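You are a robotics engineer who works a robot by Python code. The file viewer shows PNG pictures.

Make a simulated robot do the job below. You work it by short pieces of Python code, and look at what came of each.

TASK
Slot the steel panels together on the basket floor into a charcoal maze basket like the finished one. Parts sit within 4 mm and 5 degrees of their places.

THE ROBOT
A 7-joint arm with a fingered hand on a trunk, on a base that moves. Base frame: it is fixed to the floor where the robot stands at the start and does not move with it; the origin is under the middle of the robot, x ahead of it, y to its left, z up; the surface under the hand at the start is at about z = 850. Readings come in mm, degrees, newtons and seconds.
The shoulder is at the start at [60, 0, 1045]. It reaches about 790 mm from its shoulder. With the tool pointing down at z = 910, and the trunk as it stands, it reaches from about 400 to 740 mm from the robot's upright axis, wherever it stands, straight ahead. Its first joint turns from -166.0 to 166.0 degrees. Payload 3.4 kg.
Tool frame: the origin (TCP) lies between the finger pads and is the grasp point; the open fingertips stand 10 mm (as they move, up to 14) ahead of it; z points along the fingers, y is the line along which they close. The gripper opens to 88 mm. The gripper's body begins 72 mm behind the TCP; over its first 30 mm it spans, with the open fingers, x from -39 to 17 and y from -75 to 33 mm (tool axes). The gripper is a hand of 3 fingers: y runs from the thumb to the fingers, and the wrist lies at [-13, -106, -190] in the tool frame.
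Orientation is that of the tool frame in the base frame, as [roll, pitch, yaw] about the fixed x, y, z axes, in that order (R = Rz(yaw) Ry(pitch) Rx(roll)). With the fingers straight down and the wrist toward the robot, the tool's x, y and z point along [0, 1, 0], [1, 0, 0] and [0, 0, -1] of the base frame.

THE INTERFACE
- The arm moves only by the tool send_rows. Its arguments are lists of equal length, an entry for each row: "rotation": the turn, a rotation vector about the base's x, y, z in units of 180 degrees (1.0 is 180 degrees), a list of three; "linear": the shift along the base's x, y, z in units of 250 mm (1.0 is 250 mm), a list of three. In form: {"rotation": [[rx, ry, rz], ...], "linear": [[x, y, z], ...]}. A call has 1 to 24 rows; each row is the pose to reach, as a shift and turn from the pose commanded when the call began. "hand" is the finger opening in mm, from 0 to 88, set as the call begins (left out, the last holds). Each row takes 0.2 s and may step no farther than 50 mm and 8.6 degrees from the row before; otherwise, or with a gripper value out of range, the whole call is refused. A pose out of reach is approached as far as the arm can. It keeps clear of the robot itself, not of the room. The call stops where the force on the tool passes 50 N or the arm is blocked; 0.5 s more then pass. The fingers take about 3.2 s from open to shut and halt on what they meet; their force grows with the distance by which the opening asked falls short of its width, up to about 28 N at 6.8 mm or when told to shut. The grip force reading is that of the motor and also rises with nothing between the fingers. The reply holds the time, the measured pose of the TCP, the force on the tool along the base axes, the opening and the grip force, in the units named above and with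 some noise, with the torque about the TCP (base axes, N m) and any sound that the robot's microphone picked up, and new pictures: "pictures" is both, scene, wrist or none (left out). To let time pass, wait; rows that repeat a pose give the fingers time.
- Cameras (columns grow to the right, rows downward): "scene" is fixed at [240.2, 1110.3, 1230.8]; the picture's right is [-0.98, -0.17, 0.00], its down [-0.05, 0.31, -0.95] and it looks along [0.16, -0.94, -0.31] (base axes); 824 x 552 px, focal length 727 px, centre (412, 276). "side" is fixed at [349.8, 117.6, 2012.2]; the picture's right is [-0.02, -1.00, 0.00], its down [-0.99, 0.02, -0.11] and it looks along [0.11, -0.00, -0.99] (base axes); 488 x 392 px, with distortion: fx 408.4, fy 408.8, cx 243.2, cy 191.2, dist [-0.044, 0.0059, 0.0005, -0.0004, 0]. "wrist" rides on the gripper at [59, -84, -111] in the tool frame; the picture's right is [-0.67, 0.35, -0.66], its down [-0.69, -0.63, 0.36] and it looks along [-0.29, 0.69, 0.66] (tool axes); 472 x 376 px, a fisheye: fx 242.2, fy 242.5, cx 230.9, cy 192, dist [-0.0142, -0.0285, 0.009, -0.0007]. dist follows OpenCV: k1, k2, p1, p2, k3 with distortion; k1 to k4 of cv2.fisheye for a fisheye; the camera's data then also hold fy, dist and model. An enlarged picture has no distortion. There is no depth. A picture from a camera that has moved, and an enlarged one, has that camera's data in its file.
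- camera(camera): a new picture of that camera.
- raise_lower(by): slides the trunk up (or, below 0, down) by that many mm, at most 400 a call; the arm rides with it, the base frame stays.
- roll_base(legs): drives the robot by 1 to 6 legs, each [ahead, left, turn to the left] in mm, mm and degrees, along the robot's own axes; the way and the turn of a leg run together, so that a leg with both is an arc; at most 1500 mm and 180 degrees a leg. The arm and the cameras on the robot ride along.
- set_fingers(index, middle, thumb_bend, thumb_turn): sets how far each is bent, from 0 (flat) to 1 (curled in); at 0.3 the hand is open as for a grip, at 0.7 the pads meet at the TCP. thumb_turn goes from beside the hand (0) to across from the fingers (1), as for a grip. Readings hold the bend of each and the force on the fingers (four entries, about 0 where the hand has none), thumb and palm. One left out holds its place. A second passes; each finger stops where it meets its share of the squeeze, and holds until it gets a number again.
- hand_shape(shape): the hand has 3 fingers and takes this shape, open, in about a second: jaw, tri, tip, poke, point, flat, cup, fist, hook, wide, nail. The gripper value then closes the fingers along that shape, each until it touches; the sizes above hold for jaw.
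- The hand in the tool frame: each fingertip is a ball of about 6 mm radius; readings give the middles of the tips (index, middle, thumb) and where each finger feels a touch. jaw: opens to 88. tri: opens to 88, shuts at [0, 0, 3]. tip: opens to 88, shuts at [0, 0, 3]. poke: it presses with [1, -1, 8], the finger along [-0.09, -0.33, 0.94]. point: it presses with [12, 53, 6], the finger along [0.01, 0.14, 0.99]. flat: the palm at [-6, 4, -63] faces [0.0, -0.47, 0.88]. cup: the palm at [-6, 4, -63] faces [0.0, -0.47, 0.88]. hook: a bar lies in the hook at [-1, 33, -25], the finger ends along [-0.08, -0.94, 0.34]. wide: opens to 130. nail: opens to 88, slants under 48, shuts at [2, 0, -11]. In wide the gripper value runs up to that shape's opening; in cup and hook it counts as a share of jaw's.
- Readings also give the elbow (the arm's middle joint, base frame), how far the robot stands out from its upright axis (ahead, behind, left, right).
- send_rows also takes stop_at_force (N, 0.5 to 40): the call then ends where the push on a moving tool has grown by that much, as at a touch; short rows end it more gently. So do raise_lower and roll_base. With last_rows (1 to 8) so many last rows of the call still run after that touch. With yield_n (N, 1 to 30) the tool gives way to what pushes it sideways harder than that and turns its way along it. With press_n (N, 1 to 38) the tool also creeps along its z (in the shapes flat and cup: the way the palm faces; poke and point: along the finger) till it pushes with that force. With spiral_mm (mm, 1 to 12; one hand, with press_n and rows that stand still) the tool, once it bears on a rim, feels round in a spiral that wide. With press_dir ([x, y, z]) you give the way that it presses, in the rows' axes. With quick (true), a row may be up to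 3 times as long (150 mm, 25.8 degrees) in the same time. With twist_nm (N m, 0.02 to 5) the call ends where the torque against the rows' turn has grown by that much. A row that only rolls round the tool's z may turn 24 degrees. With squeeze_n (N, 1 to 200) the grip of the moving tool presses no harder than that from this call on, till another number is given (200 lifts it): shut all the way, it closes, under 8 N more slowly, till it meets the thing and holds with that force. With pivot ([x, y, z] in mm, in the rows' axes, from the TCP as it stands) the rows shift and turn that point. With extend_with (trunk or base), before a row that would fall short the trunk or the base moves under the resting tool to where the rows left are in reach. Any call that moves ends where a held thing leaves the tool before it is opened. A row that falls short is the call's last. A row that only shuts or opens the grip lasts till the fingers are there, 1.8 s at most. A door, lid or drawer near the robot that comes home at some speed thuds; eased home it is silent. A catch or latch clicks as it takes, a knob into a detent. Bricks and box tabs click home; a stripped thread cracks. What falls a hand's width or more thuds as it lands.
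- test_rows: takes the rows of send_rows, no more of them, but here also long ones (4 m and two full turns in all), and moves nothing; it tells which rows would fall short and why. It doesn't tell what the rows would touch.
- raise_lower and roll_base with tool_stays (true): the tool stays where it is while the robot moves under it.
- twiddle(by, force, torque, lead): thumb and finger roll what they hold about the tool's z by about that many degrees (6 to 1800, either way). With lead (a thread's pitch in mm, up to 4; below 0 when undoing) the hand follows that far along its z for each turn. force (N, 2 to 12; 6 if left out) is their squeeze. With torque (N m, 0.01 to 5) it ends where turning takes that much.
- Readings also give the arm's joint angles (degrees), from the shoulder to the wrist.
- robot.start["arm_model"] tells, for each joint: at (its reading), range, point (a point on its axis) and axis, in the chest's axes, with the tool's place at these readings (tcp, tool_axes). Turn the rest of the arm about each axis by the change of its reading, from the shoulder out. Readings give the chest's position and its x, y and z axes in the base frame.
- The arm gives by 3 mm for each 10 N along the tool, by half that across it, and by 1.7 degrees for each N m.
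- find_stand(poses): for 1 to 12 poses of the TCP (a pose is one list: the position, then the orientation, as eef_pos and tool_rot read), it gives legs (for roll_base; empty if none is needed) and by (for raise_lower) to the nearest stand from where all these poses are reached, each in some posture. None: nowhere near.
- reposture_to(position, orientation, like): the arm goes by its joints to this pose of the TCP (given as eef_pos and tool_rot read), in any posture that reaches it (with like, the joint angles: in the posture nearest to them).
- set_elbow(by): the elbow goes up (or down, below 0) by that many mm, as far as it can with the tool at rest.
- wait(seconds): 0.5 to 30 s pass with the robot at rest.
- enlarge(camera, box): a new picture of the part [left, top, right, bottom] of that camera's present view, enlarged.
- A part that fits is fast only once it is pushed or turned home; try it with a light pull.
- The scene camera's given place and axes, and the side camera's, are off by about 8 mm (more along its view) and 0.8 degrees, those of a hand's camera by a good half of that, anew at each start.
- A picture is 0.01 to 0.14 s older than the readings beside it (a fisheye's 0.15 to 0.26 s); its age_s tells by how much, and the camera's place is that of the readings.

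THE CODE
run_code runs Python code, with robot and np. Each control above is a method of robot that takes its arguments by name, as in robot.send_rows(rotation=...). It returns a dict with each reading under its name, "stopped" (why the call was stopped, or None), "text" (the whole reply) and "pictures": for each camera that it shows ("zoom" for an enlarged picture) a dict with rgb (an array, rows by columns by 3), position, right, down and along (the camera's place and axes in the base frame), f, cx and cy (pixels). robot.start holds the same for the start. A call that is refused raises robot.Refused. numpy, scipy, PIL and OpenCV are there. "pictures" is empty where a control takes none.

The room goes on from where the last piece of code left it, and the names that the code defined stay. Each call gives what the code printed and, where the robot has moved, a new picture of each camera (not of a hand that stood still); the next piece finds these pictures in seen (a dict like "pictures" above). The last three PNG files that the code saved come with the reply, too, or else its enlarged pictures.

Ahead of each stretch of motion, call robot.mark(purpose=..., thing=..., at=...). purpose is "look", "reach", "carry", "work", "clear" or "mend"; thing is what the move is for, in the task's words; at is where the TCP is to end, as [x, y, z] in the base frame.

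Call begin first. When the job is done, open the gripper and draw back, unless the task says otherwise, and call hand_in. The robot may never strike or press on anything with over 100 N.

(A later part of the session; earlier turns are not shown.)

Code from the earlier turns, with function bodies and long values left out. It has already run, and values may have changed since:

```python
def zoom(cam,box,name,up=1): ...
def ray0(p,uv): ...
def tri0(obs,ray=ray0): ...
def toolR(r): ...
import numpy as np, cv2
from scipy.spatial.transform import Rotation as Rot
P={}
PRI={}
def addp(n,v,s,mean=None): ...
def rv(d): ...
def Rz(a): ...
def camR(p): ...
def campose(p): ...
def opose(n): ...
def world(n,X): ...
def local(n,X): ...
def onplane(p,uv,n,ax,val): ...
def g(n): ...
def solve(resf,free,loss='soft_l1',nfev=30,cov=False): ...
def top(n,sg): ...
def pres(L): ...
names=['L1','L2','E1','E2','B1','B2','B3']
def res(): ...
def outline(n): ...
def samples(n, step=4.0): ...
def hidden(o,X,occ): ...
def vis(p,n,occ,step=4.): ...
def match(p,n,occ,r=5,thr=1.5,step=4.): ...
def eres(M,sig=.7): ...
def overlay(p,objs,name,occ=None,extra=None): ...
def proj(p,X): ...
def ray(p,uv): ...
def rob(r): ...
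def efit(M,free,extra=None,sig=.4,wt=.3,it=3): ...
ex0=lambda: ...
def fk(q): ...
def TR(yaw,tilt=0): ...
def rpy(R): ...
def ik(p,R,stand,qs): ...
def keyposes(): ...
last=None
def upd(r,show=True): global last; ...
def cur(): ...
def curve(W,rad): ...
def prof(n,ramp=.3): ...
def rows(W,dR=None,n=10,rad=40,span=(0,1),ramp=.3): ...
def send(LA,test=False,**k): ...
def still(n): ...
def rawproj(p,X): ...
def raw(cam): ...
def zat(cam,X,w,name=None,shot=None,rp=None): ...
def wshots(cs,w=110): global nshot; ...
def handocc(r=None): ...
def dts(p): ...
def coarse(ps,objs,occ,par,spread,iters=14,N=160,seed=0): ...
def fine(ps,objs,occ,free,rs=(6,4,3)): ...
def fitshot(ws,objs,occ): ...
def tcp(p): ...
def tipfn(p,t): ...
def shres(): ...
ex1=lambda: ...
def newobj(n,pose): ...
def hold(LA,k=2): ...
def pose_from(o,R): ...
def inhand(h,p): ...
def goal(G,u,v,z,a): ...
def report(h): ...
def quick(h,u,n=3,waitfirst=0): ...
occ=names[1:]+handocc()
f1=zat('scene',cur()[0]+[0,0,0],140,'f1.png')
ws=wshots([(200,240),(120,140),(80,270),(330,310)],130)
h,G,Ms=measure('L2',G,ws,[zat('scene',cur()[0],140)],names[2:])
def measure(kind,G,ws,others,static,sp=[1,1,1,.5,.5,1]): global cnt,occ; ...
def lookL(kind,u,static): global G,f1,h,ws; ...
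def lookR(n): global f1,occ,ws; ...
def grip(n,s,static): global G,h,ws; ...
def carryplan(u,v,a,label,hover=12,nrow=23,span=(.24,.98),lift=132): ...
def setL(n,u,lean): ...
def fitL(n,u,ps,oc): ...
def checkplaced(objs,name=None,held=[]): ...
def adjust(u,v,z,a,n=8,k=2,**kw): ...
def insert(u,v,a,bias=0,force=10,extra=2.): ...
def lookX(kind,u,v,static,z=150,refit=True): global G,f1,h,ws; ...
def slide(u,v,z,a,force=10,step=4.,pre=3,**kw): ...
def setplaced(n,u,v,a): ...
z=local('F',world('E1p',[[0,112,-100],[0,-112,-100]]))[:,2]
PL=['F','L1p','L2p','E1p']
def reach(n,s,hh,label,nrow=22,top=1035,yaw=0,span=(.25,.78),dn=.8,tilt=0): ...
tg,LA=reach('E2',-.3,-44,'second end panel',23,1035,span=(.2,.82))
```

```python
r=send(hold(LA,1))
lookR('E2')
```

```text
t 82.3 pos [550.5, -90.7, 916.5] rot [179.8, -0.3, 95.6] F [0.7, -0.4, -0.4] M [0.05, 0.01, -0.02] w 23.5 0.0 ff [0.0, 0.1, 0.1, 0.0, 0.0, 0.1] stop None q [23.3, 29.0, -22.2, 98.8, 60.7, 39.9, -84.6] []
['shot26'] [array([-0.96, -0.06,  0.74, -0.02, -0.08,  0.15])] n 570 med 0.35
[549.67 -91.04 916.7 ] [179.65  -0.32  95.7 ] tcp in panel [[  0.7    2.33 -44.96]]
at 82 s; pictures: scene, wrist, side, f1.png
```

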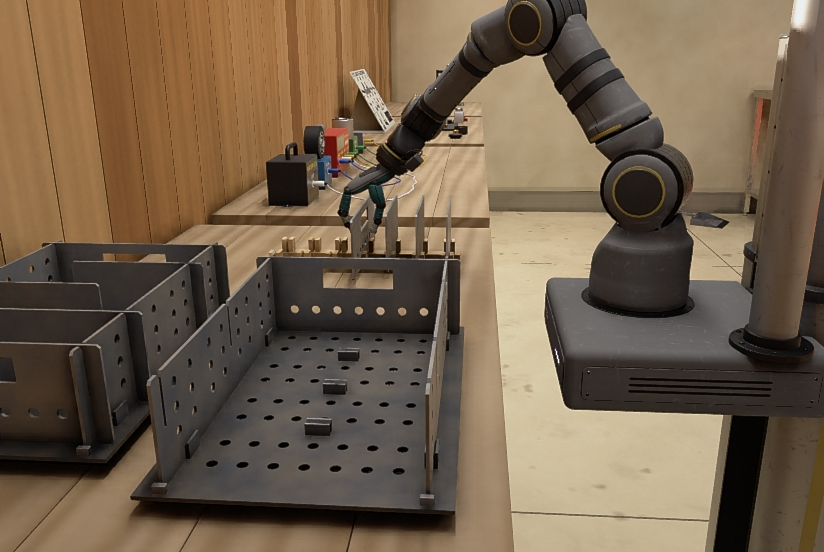

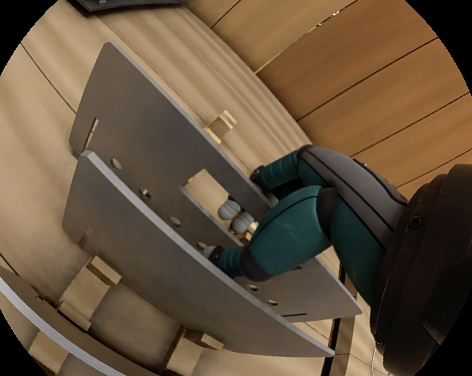

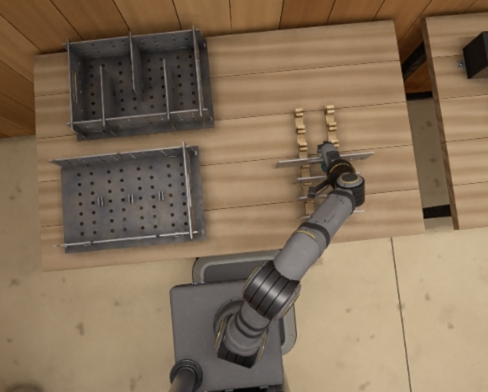

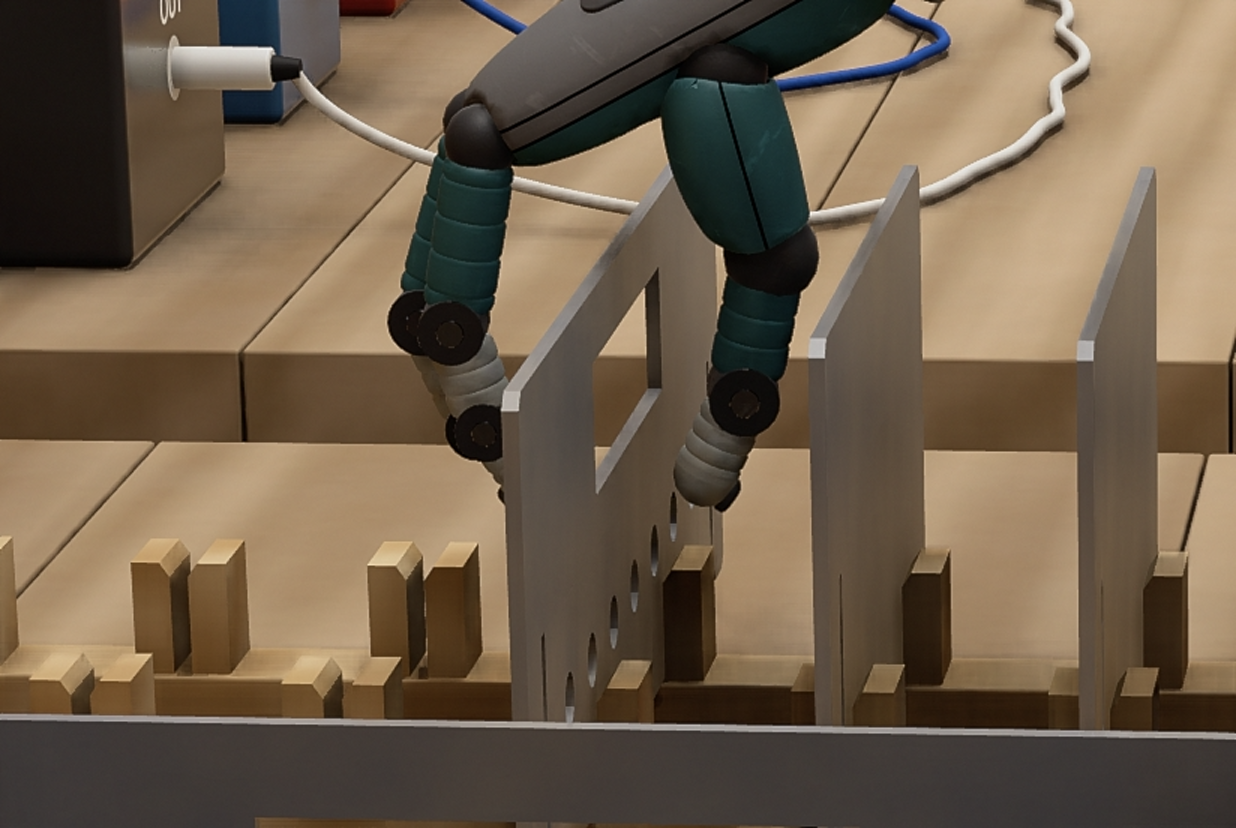

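```python
def setL(n,u,lean):
    RF=Rz(P['pose_F'][3]);Rp=RF@rv([0,lean,0]);newobj(n,pose_from(world('F',[u,0,6])[0]+Rp@[0,0,94],Rp))
    if n=='L2p': PRI['pose_'+n][1][[2,4]]=[.01,.002]
grip('E2',-.2,names[4:])
def freeG(G,tilt=3.5,yaw=0):
    # expected pose once the panel hangs free: same grip point, usual lean
    gp=G[1].T@(np.array([0,-1.3,2.3])-G[0]);gp[0]=0
    R=TR(0).T@rv([0,tilt,yaw]);return np.array([0,-1.3,2.3])-R@gp,R
def carryplan(u,v,a,label,hover=12,nrow=23,span=(.24,.98),lift=132,ramp=.36):
    p,R=tcp(ws[0]);tg,Rt=goal(G,u,v,200+hover,a)
    robot.mark(purpose='carry',thing=label,at=goal(G,u,v,100,a)[0].tolist())
    e=tg-p;dirn=np.r_[e[:2],0]/np.linalg.norm(e[:2])
    W=[[0,0,lift+6],np.r_[e[:2],lift+6]-dirn*25,e]
    LA=rows(W,Rt@R.T,n=nrow,rad=[(28,60),(80,30)],span=span,ramp=ramp)
    if nrow<24: LA=hold(LA,1)
    print(np.c_[local('F',p+LA[0]),LA[1][:,2]].round().T,np.linalg.norm(np.diff(LA[0],axis=0),axis=1).max(),np.linalg.norm(np.diff(LA[1],axis=0),axis=1).max())
    print(send(LA,test=True)['text']);return LA
G=freeG(G)
LA=carryplan(0,172,90,'second end panel',nrow=24,span=(.25,1),ramp=.34)
```

```text
t 83.9 pos [551.3, -94.6, 916.0] rot [179.7, -0.5, 95.7] F [0.4, 0.6, -0.1] M [0.01, -0.06, 0.02] w 0.0 28.1 ff [16.7, 10.1, 0.0, 0.0, 26.1, 0.0] stop None q [23.9, 29.5, -22.2, 98.1, 60.8, 40.4, -84.8] ['touch: [[4.6, 1.9, 2.9], [-11.0, 1.7, 3.4], [0.5, -1.1, 2.3]]']
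[[5.0, 5.1, 2.7], [-11.0, 4.4, 2.7], [-0.5, -4.1, 2.2]]
['pose_E2_20'] [array([551.93, -93.45, 961.71,   5.28,   0.11,   1.44])] n 247 med 0.18
['shot27'] [array([ 0.01,  0.27,  0.1 , -0.08,  0.12,  0.02])] n 418 med 0.38
joint [552.03 -93.11 961.62   5.25  -0.01   1.74] [0.64, 0.59, 0.31, 0.24, 0.25, 0.32, 0.34, 0.47, 0.23, 0.51, 0.25, 0.25, 0.28]
tcp [550.48 -93.91 915.9 ] [179.66  -0.38  95.73] vs reading [-0.82  0.69 -0.1 ] tcp in panel [ -0.23  -0.65 -45.74]
in hand [  0.94   1.89 -45.7 ] [-0.38  2.08 -0.48]
[[  49.12 -430.59   -8.96]
 [  49.45 -654.59   -8.9 ]
 [  52.32 -542.55   91.03]]
[[  51.   51.   51.   51.   51.   49.   46.   43.   40.   36.   33.   30.   27.   23.   20.   17.   14.   11.    8.    5.    3.    2.    1.    1.]
 [-543. -543. -543. -543. -543. -521. -478. -431. -385. -338. -292. -245. -199. -152. -106.  -59.  -13.   31.   72.  107.  136.  157.  169.  173.]
 [  50.   63.   85.  114.  149.  179.  183.  183.  183.  183.  183.  183.  183.  183.  183.  183.  183.  183.  183.  182.  179.  174.  169.  166.]
 [   0.    0.    0.    0.    0.    0.    1.    3.    7.   12.   18.   25.   32.   38.   45.   51.   58.   64.   71.   77.   82.   86.   89.   89.]] 46.66277043101176 6.592205720148837
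every row is in reach
fingertips at the last pose, as now bent (base frame): [[431.0, 619.0, 1035.0], [447.0, 620.0, 1035.0], [437.0, 610.0, 1035.0]]
at 84 s; pictures: scene, wrist, side, 533_zoom.png, 534_zoom.png, 536_zoom.png
```

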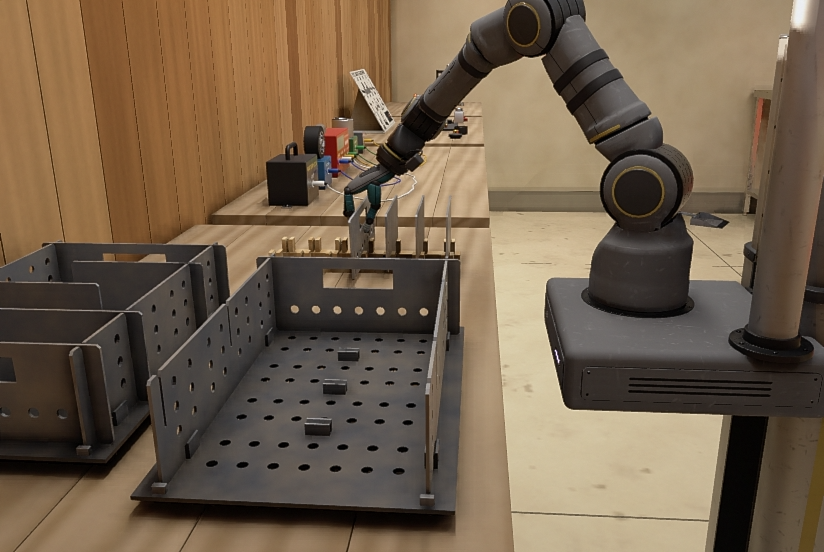

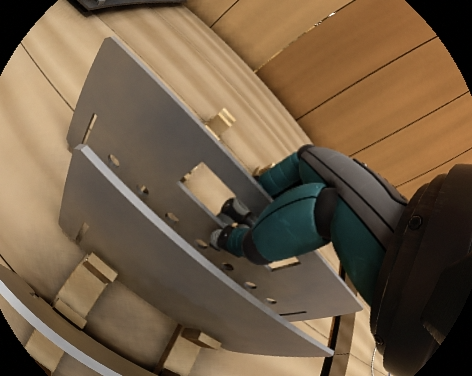

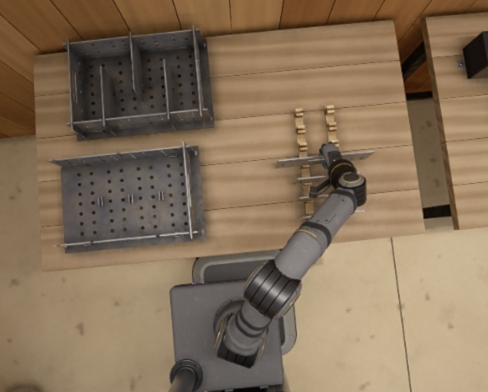

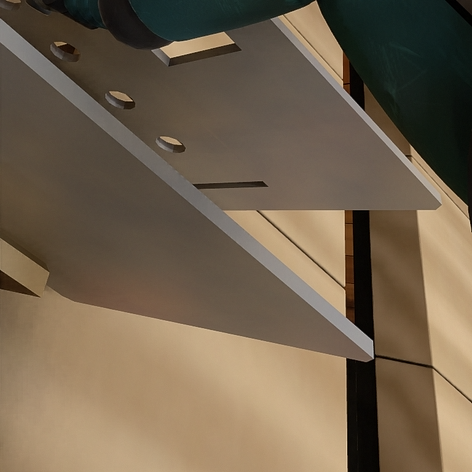

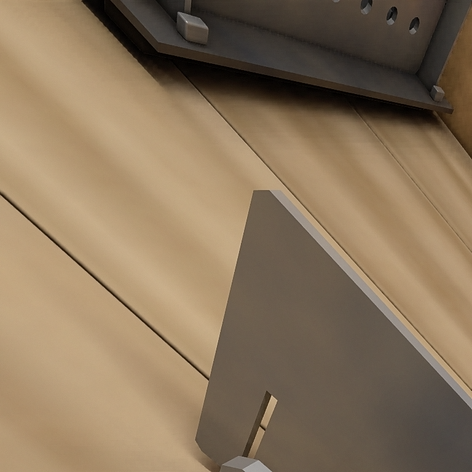

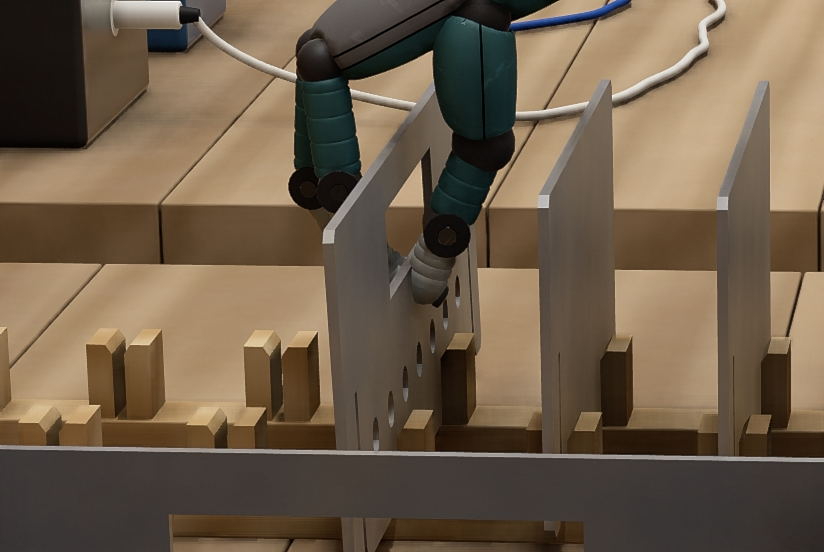

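```python
r=send(LA);upd(robot.wait(seconds=.6));print(last['fingertips'])
def lookX(kind,u,v,static,z=150,refit=True):
    global f1,ws,h,G,fs
    us=[112,-112] if kind[0]=='E' else [u+50,u-50]
    fs=[zat('scene',world('F',[a*.85,v,z])[0],200 if v<0 else 270) for a in us]+[zat('side',world('F',[a*.7,v,z])[0],90) for a in us]
    ws=wshots([(200,240),(110,90),(60,170),(110,280),(290,310)],130)
    if refit:
        o,R=tcp(ws[0]);k=newobj(kind+'_t',pose_from(o+R@G[0],R@G[1]))
        checkplaced([s for s in static if s!='F'],held=[k])
    h,G,Ms=measure(kind,G,ws,fs,static,[1.5,1.5,1,1.2,1,2]);report(h)
    overlay(fs[0],[h]+static,'f1.png',occ);overlay(fs[1],[h]+static,'f2.png',occ)
lookX('E2',0,172,PL)
```

```text
t 89.8 pos [436.8, 615.4, 1036.1] rot [176.6, -0.2, -175.1] F [-0.4, -0.2, -4.8] M [0.03, 0.03, -0.01] w 0.0 27.9 ff [16.3, 9.1, 0.1, 0.0, 25.3, 0.1] stop None q [-33.5, 40.9, 13.4, 56.4, 24.5, 57.4, -56.6] ['touch: [[5.5, 1.9, 2.3], [-9.7, 1.8, 2.0], [-0.4, -1.0, 1.8]]']
t 90.4 pos [436.9, 615.4, 1036.0] rot [176.6, -0.3, -175.1] F [-0.4, -0.1, -5.2] M [0.03, 0.04, 0.01] w 0.0 28.0 ff [16.4, 9.8, 0.1, 0.0, 26.0, 0.0] stop None q [-33.6, 40.9, 13.4, 56.4, 24.5, 57.5, -56.6] ['touch: [[4.8, 1.8, 3.3], [-10.7, 1.6, 2.6], [-2.2, -1.2, 1.8]]']
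[[5.0, 5.1, 2.7], [-10.6, 5.4, 2.4], [-0.3, -4.4, 1.8]]
['pose_F'] [array([451.03, 442.61, 870.71,   5.16,   0.  ,   0.  ])] n 867 med 0.46
floor shift [ 0.01  0.08  0.03 -0.01 -0.01  0.  ]
['pose_L1p'] [array([562.5 , 452.77, 970.7 ,   5.24,   0.01,  -0.02])] n 648 med 0.24
L1p (np.float64(583.1630078682962), np.float64(0.0)) [[111.7, 172.2, 100.0], [112.2, -171.8, 100.0], [111.8, 172.2, 0.0], [112.2, -171.8, 0.0]]
['pose_L2p'] [array([339.6 , 431.75, 970.69,   5.21,   0.  ,  -0.  ])] n 281 med 0.31
L2p (np.float64(239.46136121307987), np.float64(0.0)) [[-112.0, 171.3, 100.0], [-111.8, -172.7, 100.0], [-112.0, 171.3, -0.0], [-111.8, -172.7, 0.0]]
['pose_E1p'] [array([467.18, 271.38, 970.69,  95.23,  -0.01,  -0.05])] n 431 med 0.32
E1p [[-129.3, -172.0, 100.0], [130.7, -171.8, 100.1], [-129.3, -172.0, 0.0], [130.7, -171.7, 0.1]]
['pose_E2_21'] [array([ 435.75,  616.75, 1080.57,   92.42,   -1.33,    2.48])] n 348 med 0.12
['shot28'] [array([0.26, 2.03, 0.35, 0.04, 0.01, 0.1 ])] n 557 med 0.23
joint [ 435.64  618.93 1080.89   92.5    -1.43    2.45] [0.13, 0.53, 0.3, 0.14, 0.17, 0.24, 0.34, 0.18, 0.25, 0.12, 0.23, 0.29, 0.3, 0.26, 0.14, 0.25, 0.24]
tcp [ 436.99  616.84 1035.39] [ 176.57   -0.21 -174.99] vs reading [ 0.09  1.44 -0.61] tcp in panel [ -0.21  -0.12 -45.56]
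in hand [  1.33   4.92 -45.28] [-1.66  5.9  -2.46]
[[-108.97  177.86  107.48]
 [ 114.73  167.55  113.1 ]
 [   0.58  177.1   210.17]]
at 90 s; pictures: scene, wrist, side, f1.png, f2.png
```

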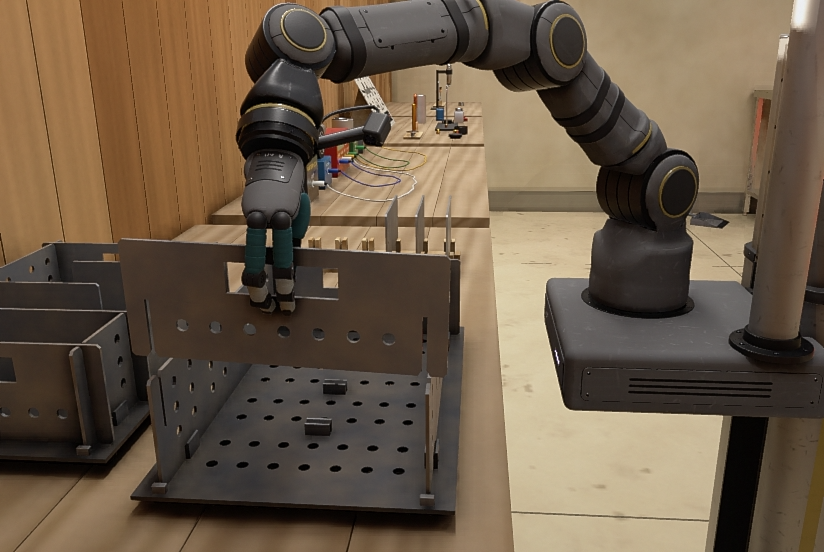

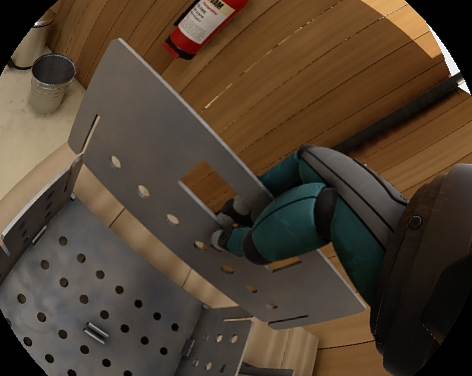

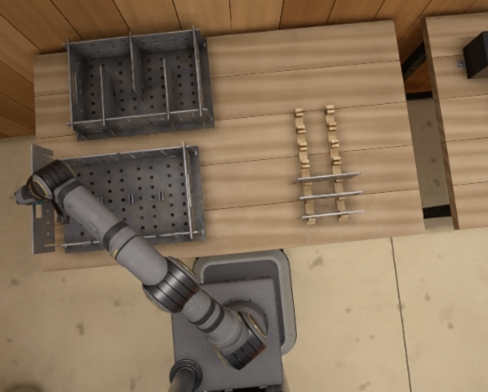

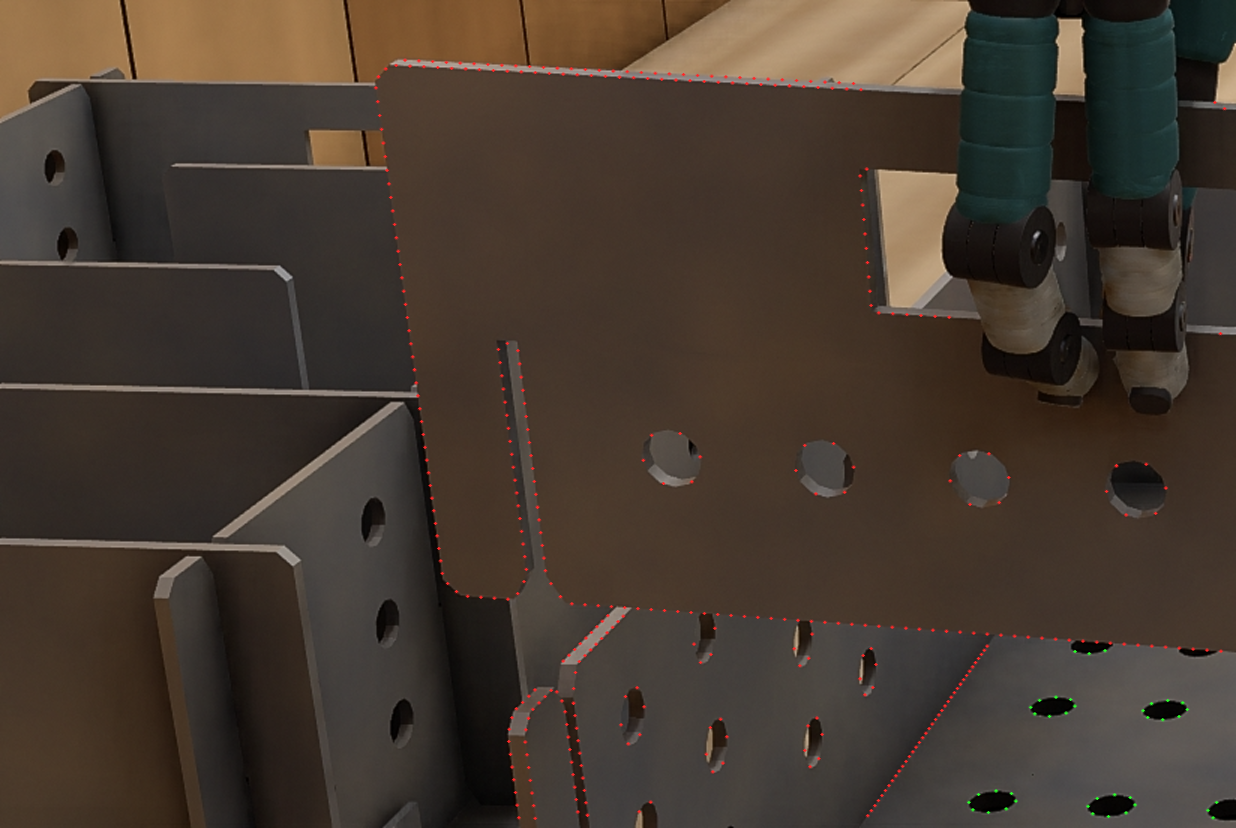

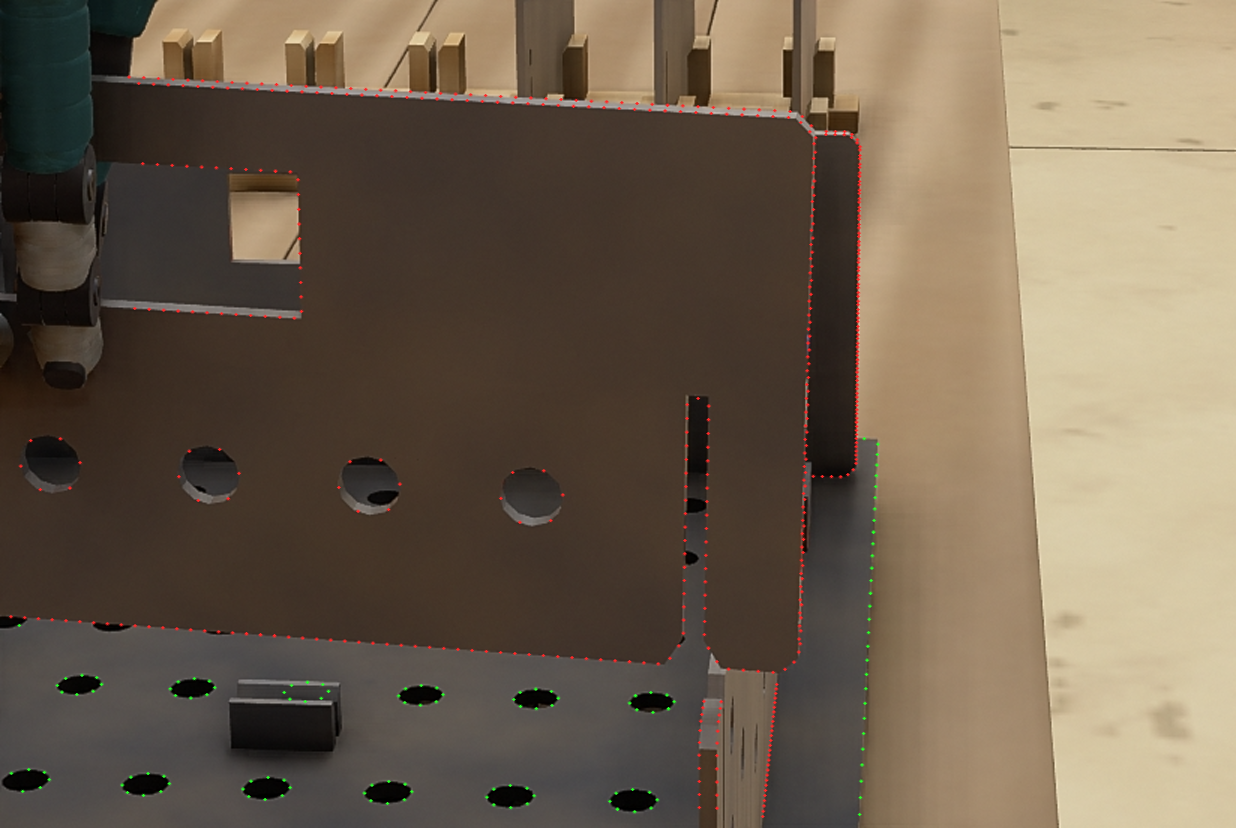

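```python
adjust(0,171.8,203.5,90.15,7)
lookX('E2',0,172,PL,refit=False)
```

```text
move [-1.31 -3.43 -6.74] [2.34 1.6  2.82]
t 92.4 pos [434.8, 612.2, 1030.3] rot [174.1, -1.1, -172.3] F [0.5, 0.5, -5.1] M [0.0, 0.02, 0.0] w 0.0 28.3 ff [15.2, 11.3, 0.0, 0.0, 26.4, 0.1] stop None q [-32.3, 40.5, 12.6, 58.6, 30.3, 57.8, -63.2] ['touch: [[4.8, 1.3, 3.5], [-10.7, 1.2, 2.2], [-1.5, -0.8, 1.7]]']
[[5.9, 5.1, 3.4], [-10.6, 5.4, 2.4], [-1.6, -5.0, 2.1]]
['pose_E2_22'] [array([ 437.98,  611.34, 1074.75,  100.22,    1.01,    0.73])] n 355 med 0.11
['shot29'] [array([-0.37,  1.89,  1.27,  0.17,  0.06,  0.09])] n 502 med 0.22
joint [ 437.27  613.69 1076.24  100.29    1.01    0.63] [0.13, 0.2, 0.12, 0.03, 0.13, 2.01, 1.47, 1.53, 1.68, 0.17, 0.25, 0.33, 0.25, 0.28, 0.45, 0.19]
tcp [ 435.81  613.11 1030.79] [ 174.13   -1.13 -172.07] vs reading [1.01 0.91 0.49] tcp in panel [  0.18   0.74 -45.46]
in hand [ -0.63   5.03 -45.19] [-0.01  6.54  2.36]
[[-111.47  160.48  107.52]
 [ 111.61  180.46  103.56]
 [   1.73  171.74  205.52]]
at 92 s; pictures: scene, wrist, side, f1.png, f2.png
```

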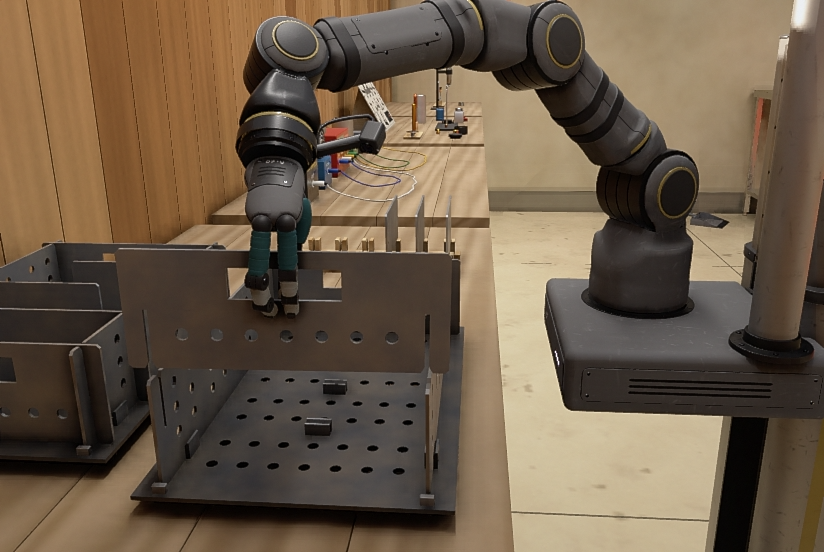

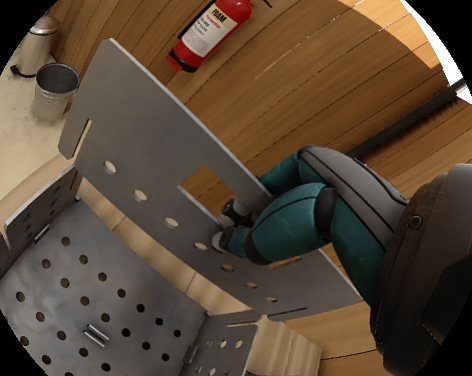

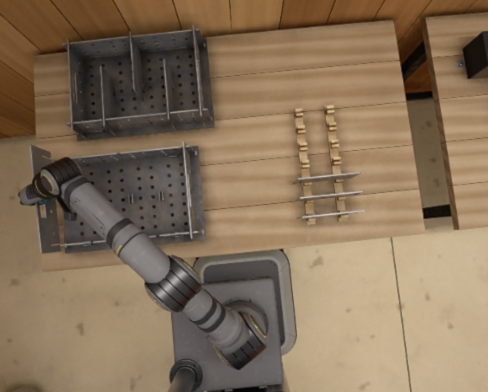

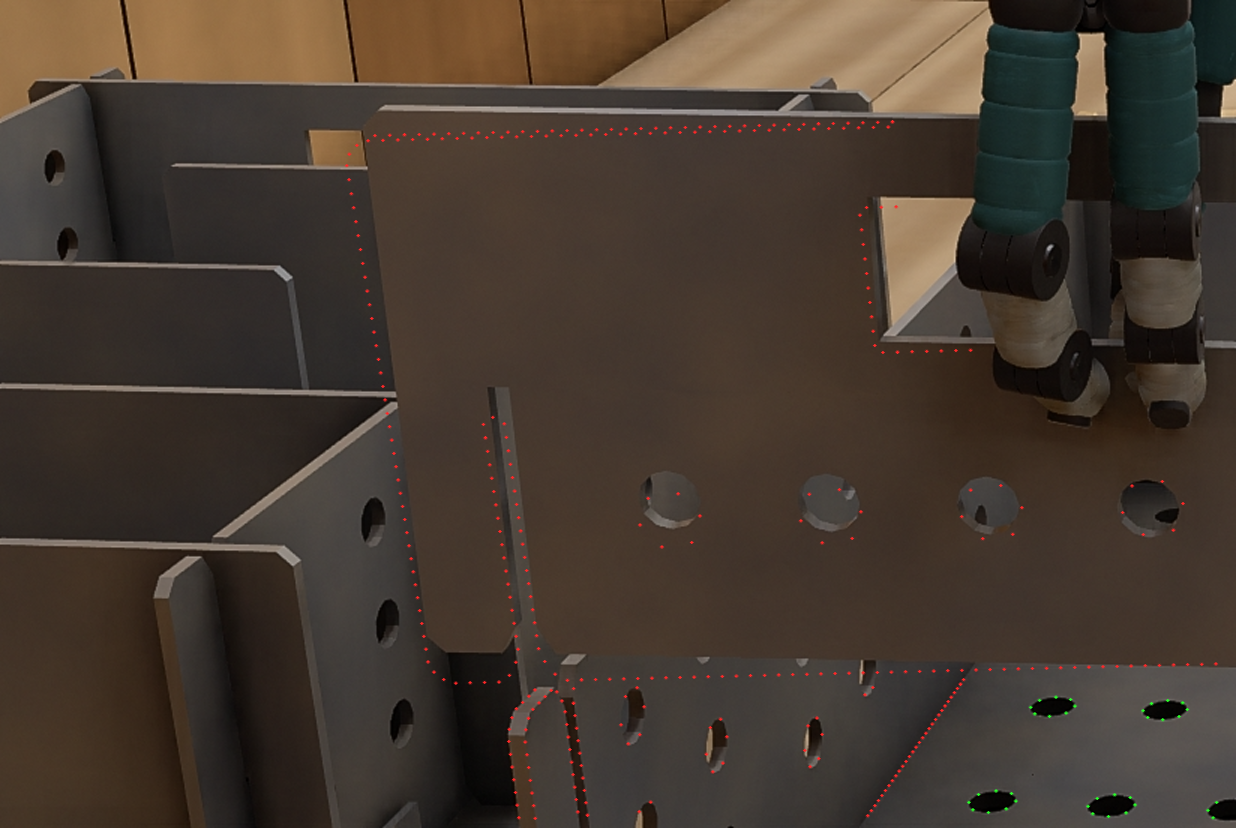

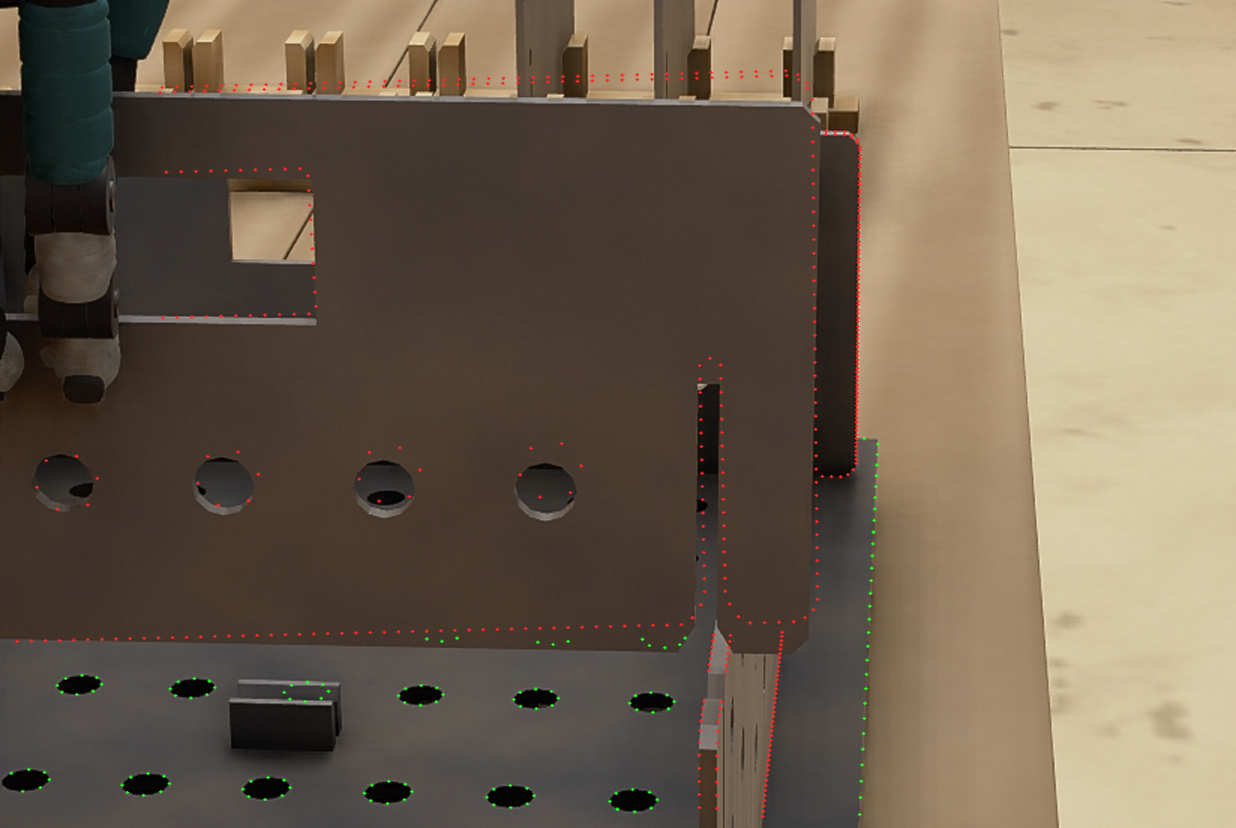

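```python
def sep(kind,u,v,z=150):
    us=[112,-112] if kind[0]=='E' else [u+50,u-50]
    fs=[zat('scene',world('F',[a*.85,v,z])[0],200 if v<0 else 270) for a in us]+[zat('side',world('F',[a*.7,v,z])[0],90) for a in us]
    w=wshots([(200,240),(110,90),(290,310)],130);P[w[0]['shot']]=P[ws[0]['shot']].copy()
    for ps in (w,fs):
        k=newobj(kind+'_q',P['pose_'+h]);oc=PL[1:]+handocc()
        coarse(ps,[k],oc,'pose_'+k,[1,1.5,1,3,1,1.5]);fine(ps,[k],oc,['pose_'+k])
sep('E2',0,172)
upd(robot.wait(seconds=.5));print(last['fingertips'])
sep('E2',0,172)
```

```text
['pose_E2_q'] [array([ 437.33,  613.63, 1076.25,  100.31,    1.04,    0.59])] n 246 med 0.12
['pose_E2_q'] [array([ 435.88,  613.23, 1076.16,   98.14,   -0.8 ,    0.41])] n 573 med 0.29
t 92.9 pos [434.7, 612.3, 1030.4] rot [174.1, -1.1, -172.3] F [0.0, 0.7, -5.3] M [-0.03, -0.01, -0.01] w 0.0 28.0 ff [15.0, 11.1, 0.0, 0.1, 25.8, 0.1] stop None q [-32.3, 40.5, 12.6, 58.6, 30.3, 57.7, -63.2] ['touch: [[3.7, 1.8, 2.9], [-6.8, 2.4, 2.8], [-1.3, -0.9, 2.4]]']
[[5.9, 5.1, 3.4], [-6.4, 6.3, 2.6], [-1.1, -4.5, 2.0]]
['pose_E2_q'] [array([ 435.8 ,  613.13, 1076.5 ,  101.06,    0.62,    0.18])] n 245 med 0.13
['pose_E2_q'] [array([ 435.01,  612.95, 1076.3 ,  102.8 ,   -0.09,    0.2 ])] n 576 med 0.34
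at 93 s; pictures: scene, wrist, side, 610_zoom.png, 611_zoom.png, 612_zoom.png
```

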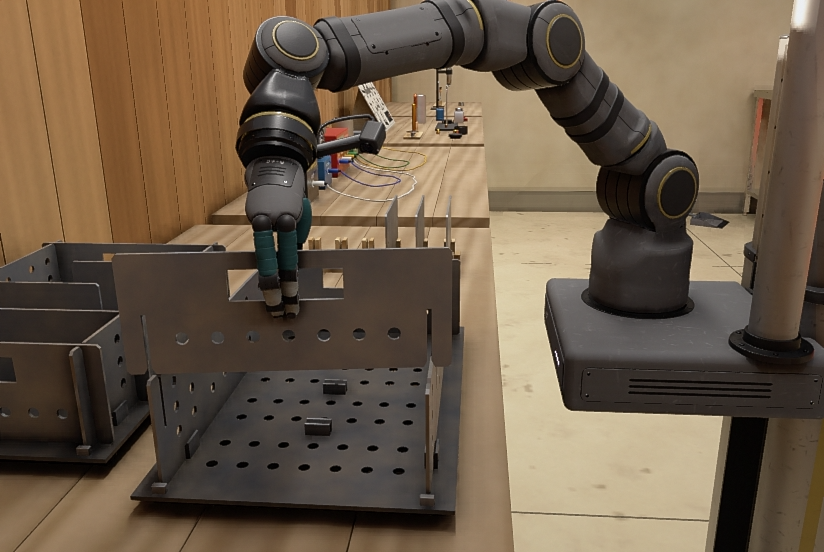

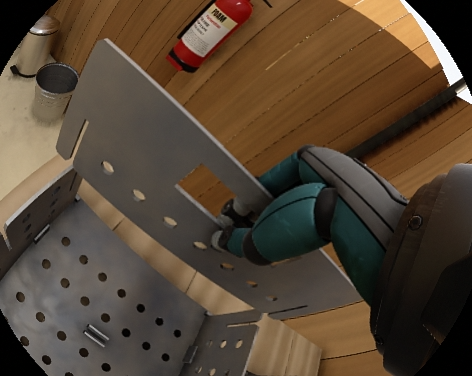

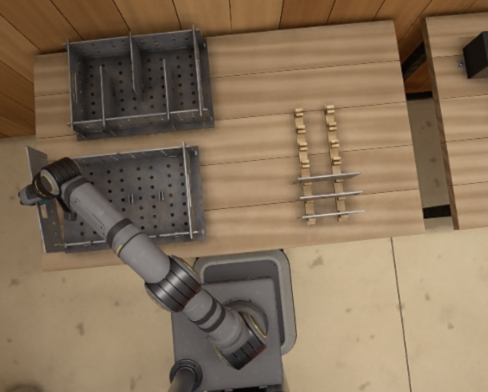

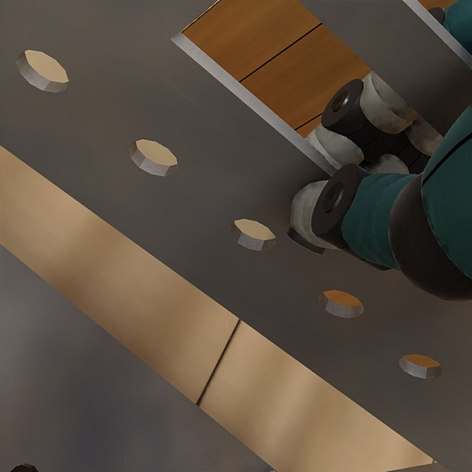

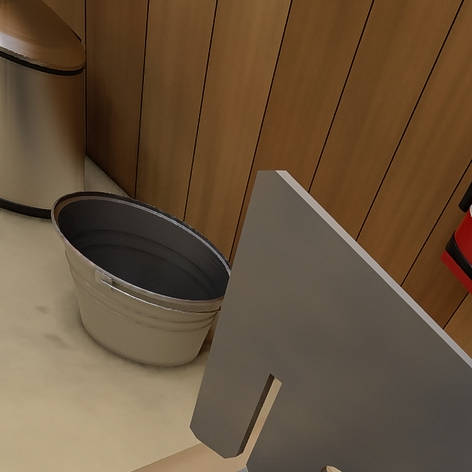

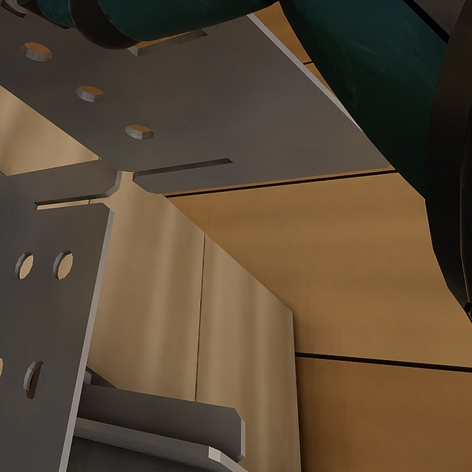

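```python
upd(robot.wait(seconds=1.0));print(last['fingertips'])
sep('E2',0,172)
f1=zat('scene',cur()[0],140,'f1.png')
```

```text
t 93.9 pos [434.7, 612.3, 1030.4] rot [174.1, -1.1, -172.3] F [0.6, -0.7, -5.3] M [0.02, 0.01, 0.0] w 0.0 28.4 ff [15.3, 10.3, 0.0, 0.0, 25.7, 0.0] stop None q [-32.3, 40.5, 12.6, 58.6, 30.3, 57.8, -63.2] ['touch: [[4.2, 0.2, 3.5], [-7.7, 2.9, 2.6], [-0.6, -1.5, 2.4]]']
[[5.9, 5.1, 3.4], [-6.8, 5.8, 2.9], [-1.1, -4.5, 2.0]]
['pose_E2_q'] [array([ 436.4 ,  614.11, 1076.45,  106.12,    1.23,    0.84])] n 241 med 0.14
['pose_E2_q'] [array([ 436.1 ,  613.94, 1076.29,  106.18,    0.91,    0.82])] n 587 med 0.26
at 94 s; pictures: scene, wrist, side, f1.png
```

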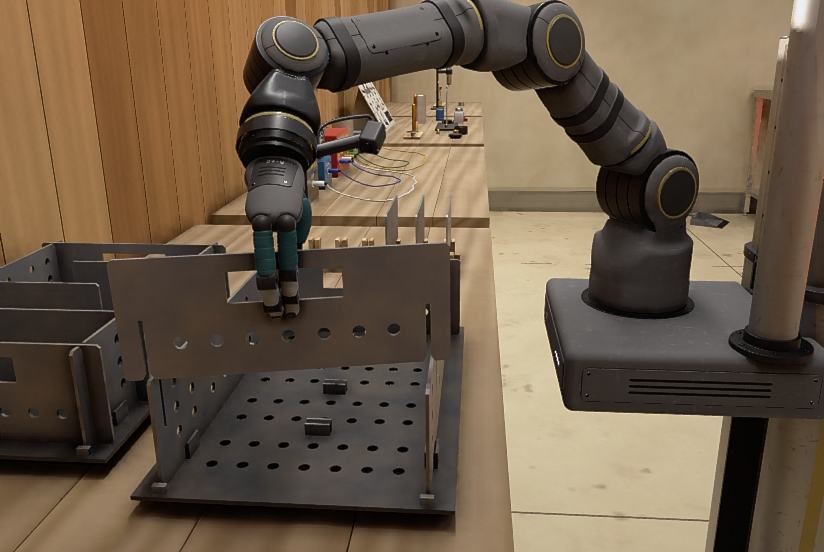

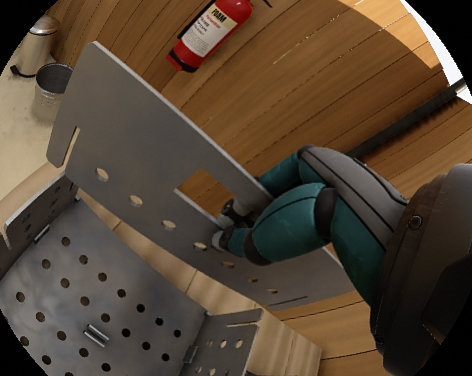

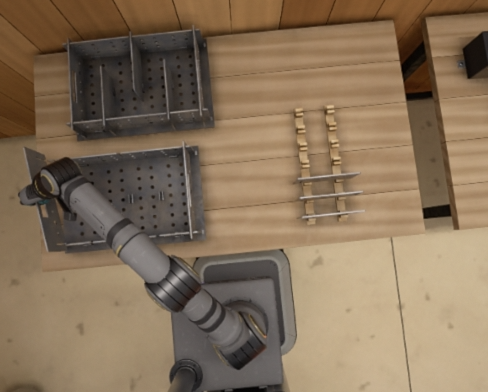

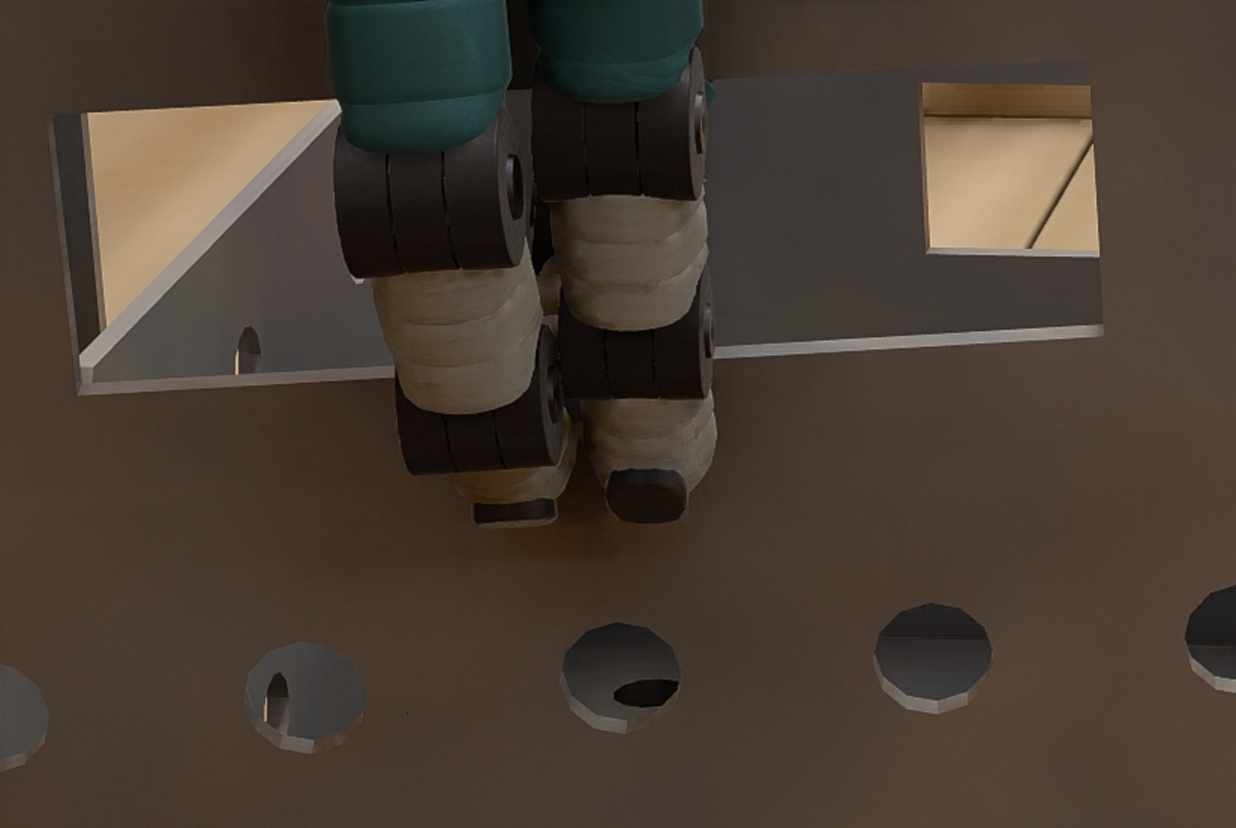

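```python
newobj(h,P['pose_E2_q'])
upd(robot.wait(seconds=.5));print(last['fingertips'])
sep('E2',0,172)
f1=zat('scene',cur()[0],140,'f1.png')
```

```text
t 94.4 pos [434.7, 612.3, 1030.4] rot [174.1, -1.1, -172.3] F [-0.1, 0.5, -5.3] M [-0.01, 0.03, -0.03] w 0.0 27.8 ff [16.8, 10.2, 0.1, 0.0, 26.9, 0.0] stop None q [-32.3, 40.5, 12.6, 58.6, 30.3, 57.8, -63.2] ['touch: [[4.4, 0.3, 2.9], [-9.3, 2.1, 2.7], [-0.9, -1.6, 2.2]]']
[[5.9, 5.1, 3.4], [-9.6, 6.2, 3.1], [-1.1, -4.5, 2.0]]
['pose_E2_q'] [array([ 436.47,  614.12, 1076.43,  105.99,    1.2 ,    0.86])] n 243 med 0.14
['pose_E2_q'] [array([ 436.35,  613.91, 1076.28,  102.55,    0.69,    0.91])] n 585 med 0.31
at 94 s; pictures: scene, wrist, side, f1.png
```

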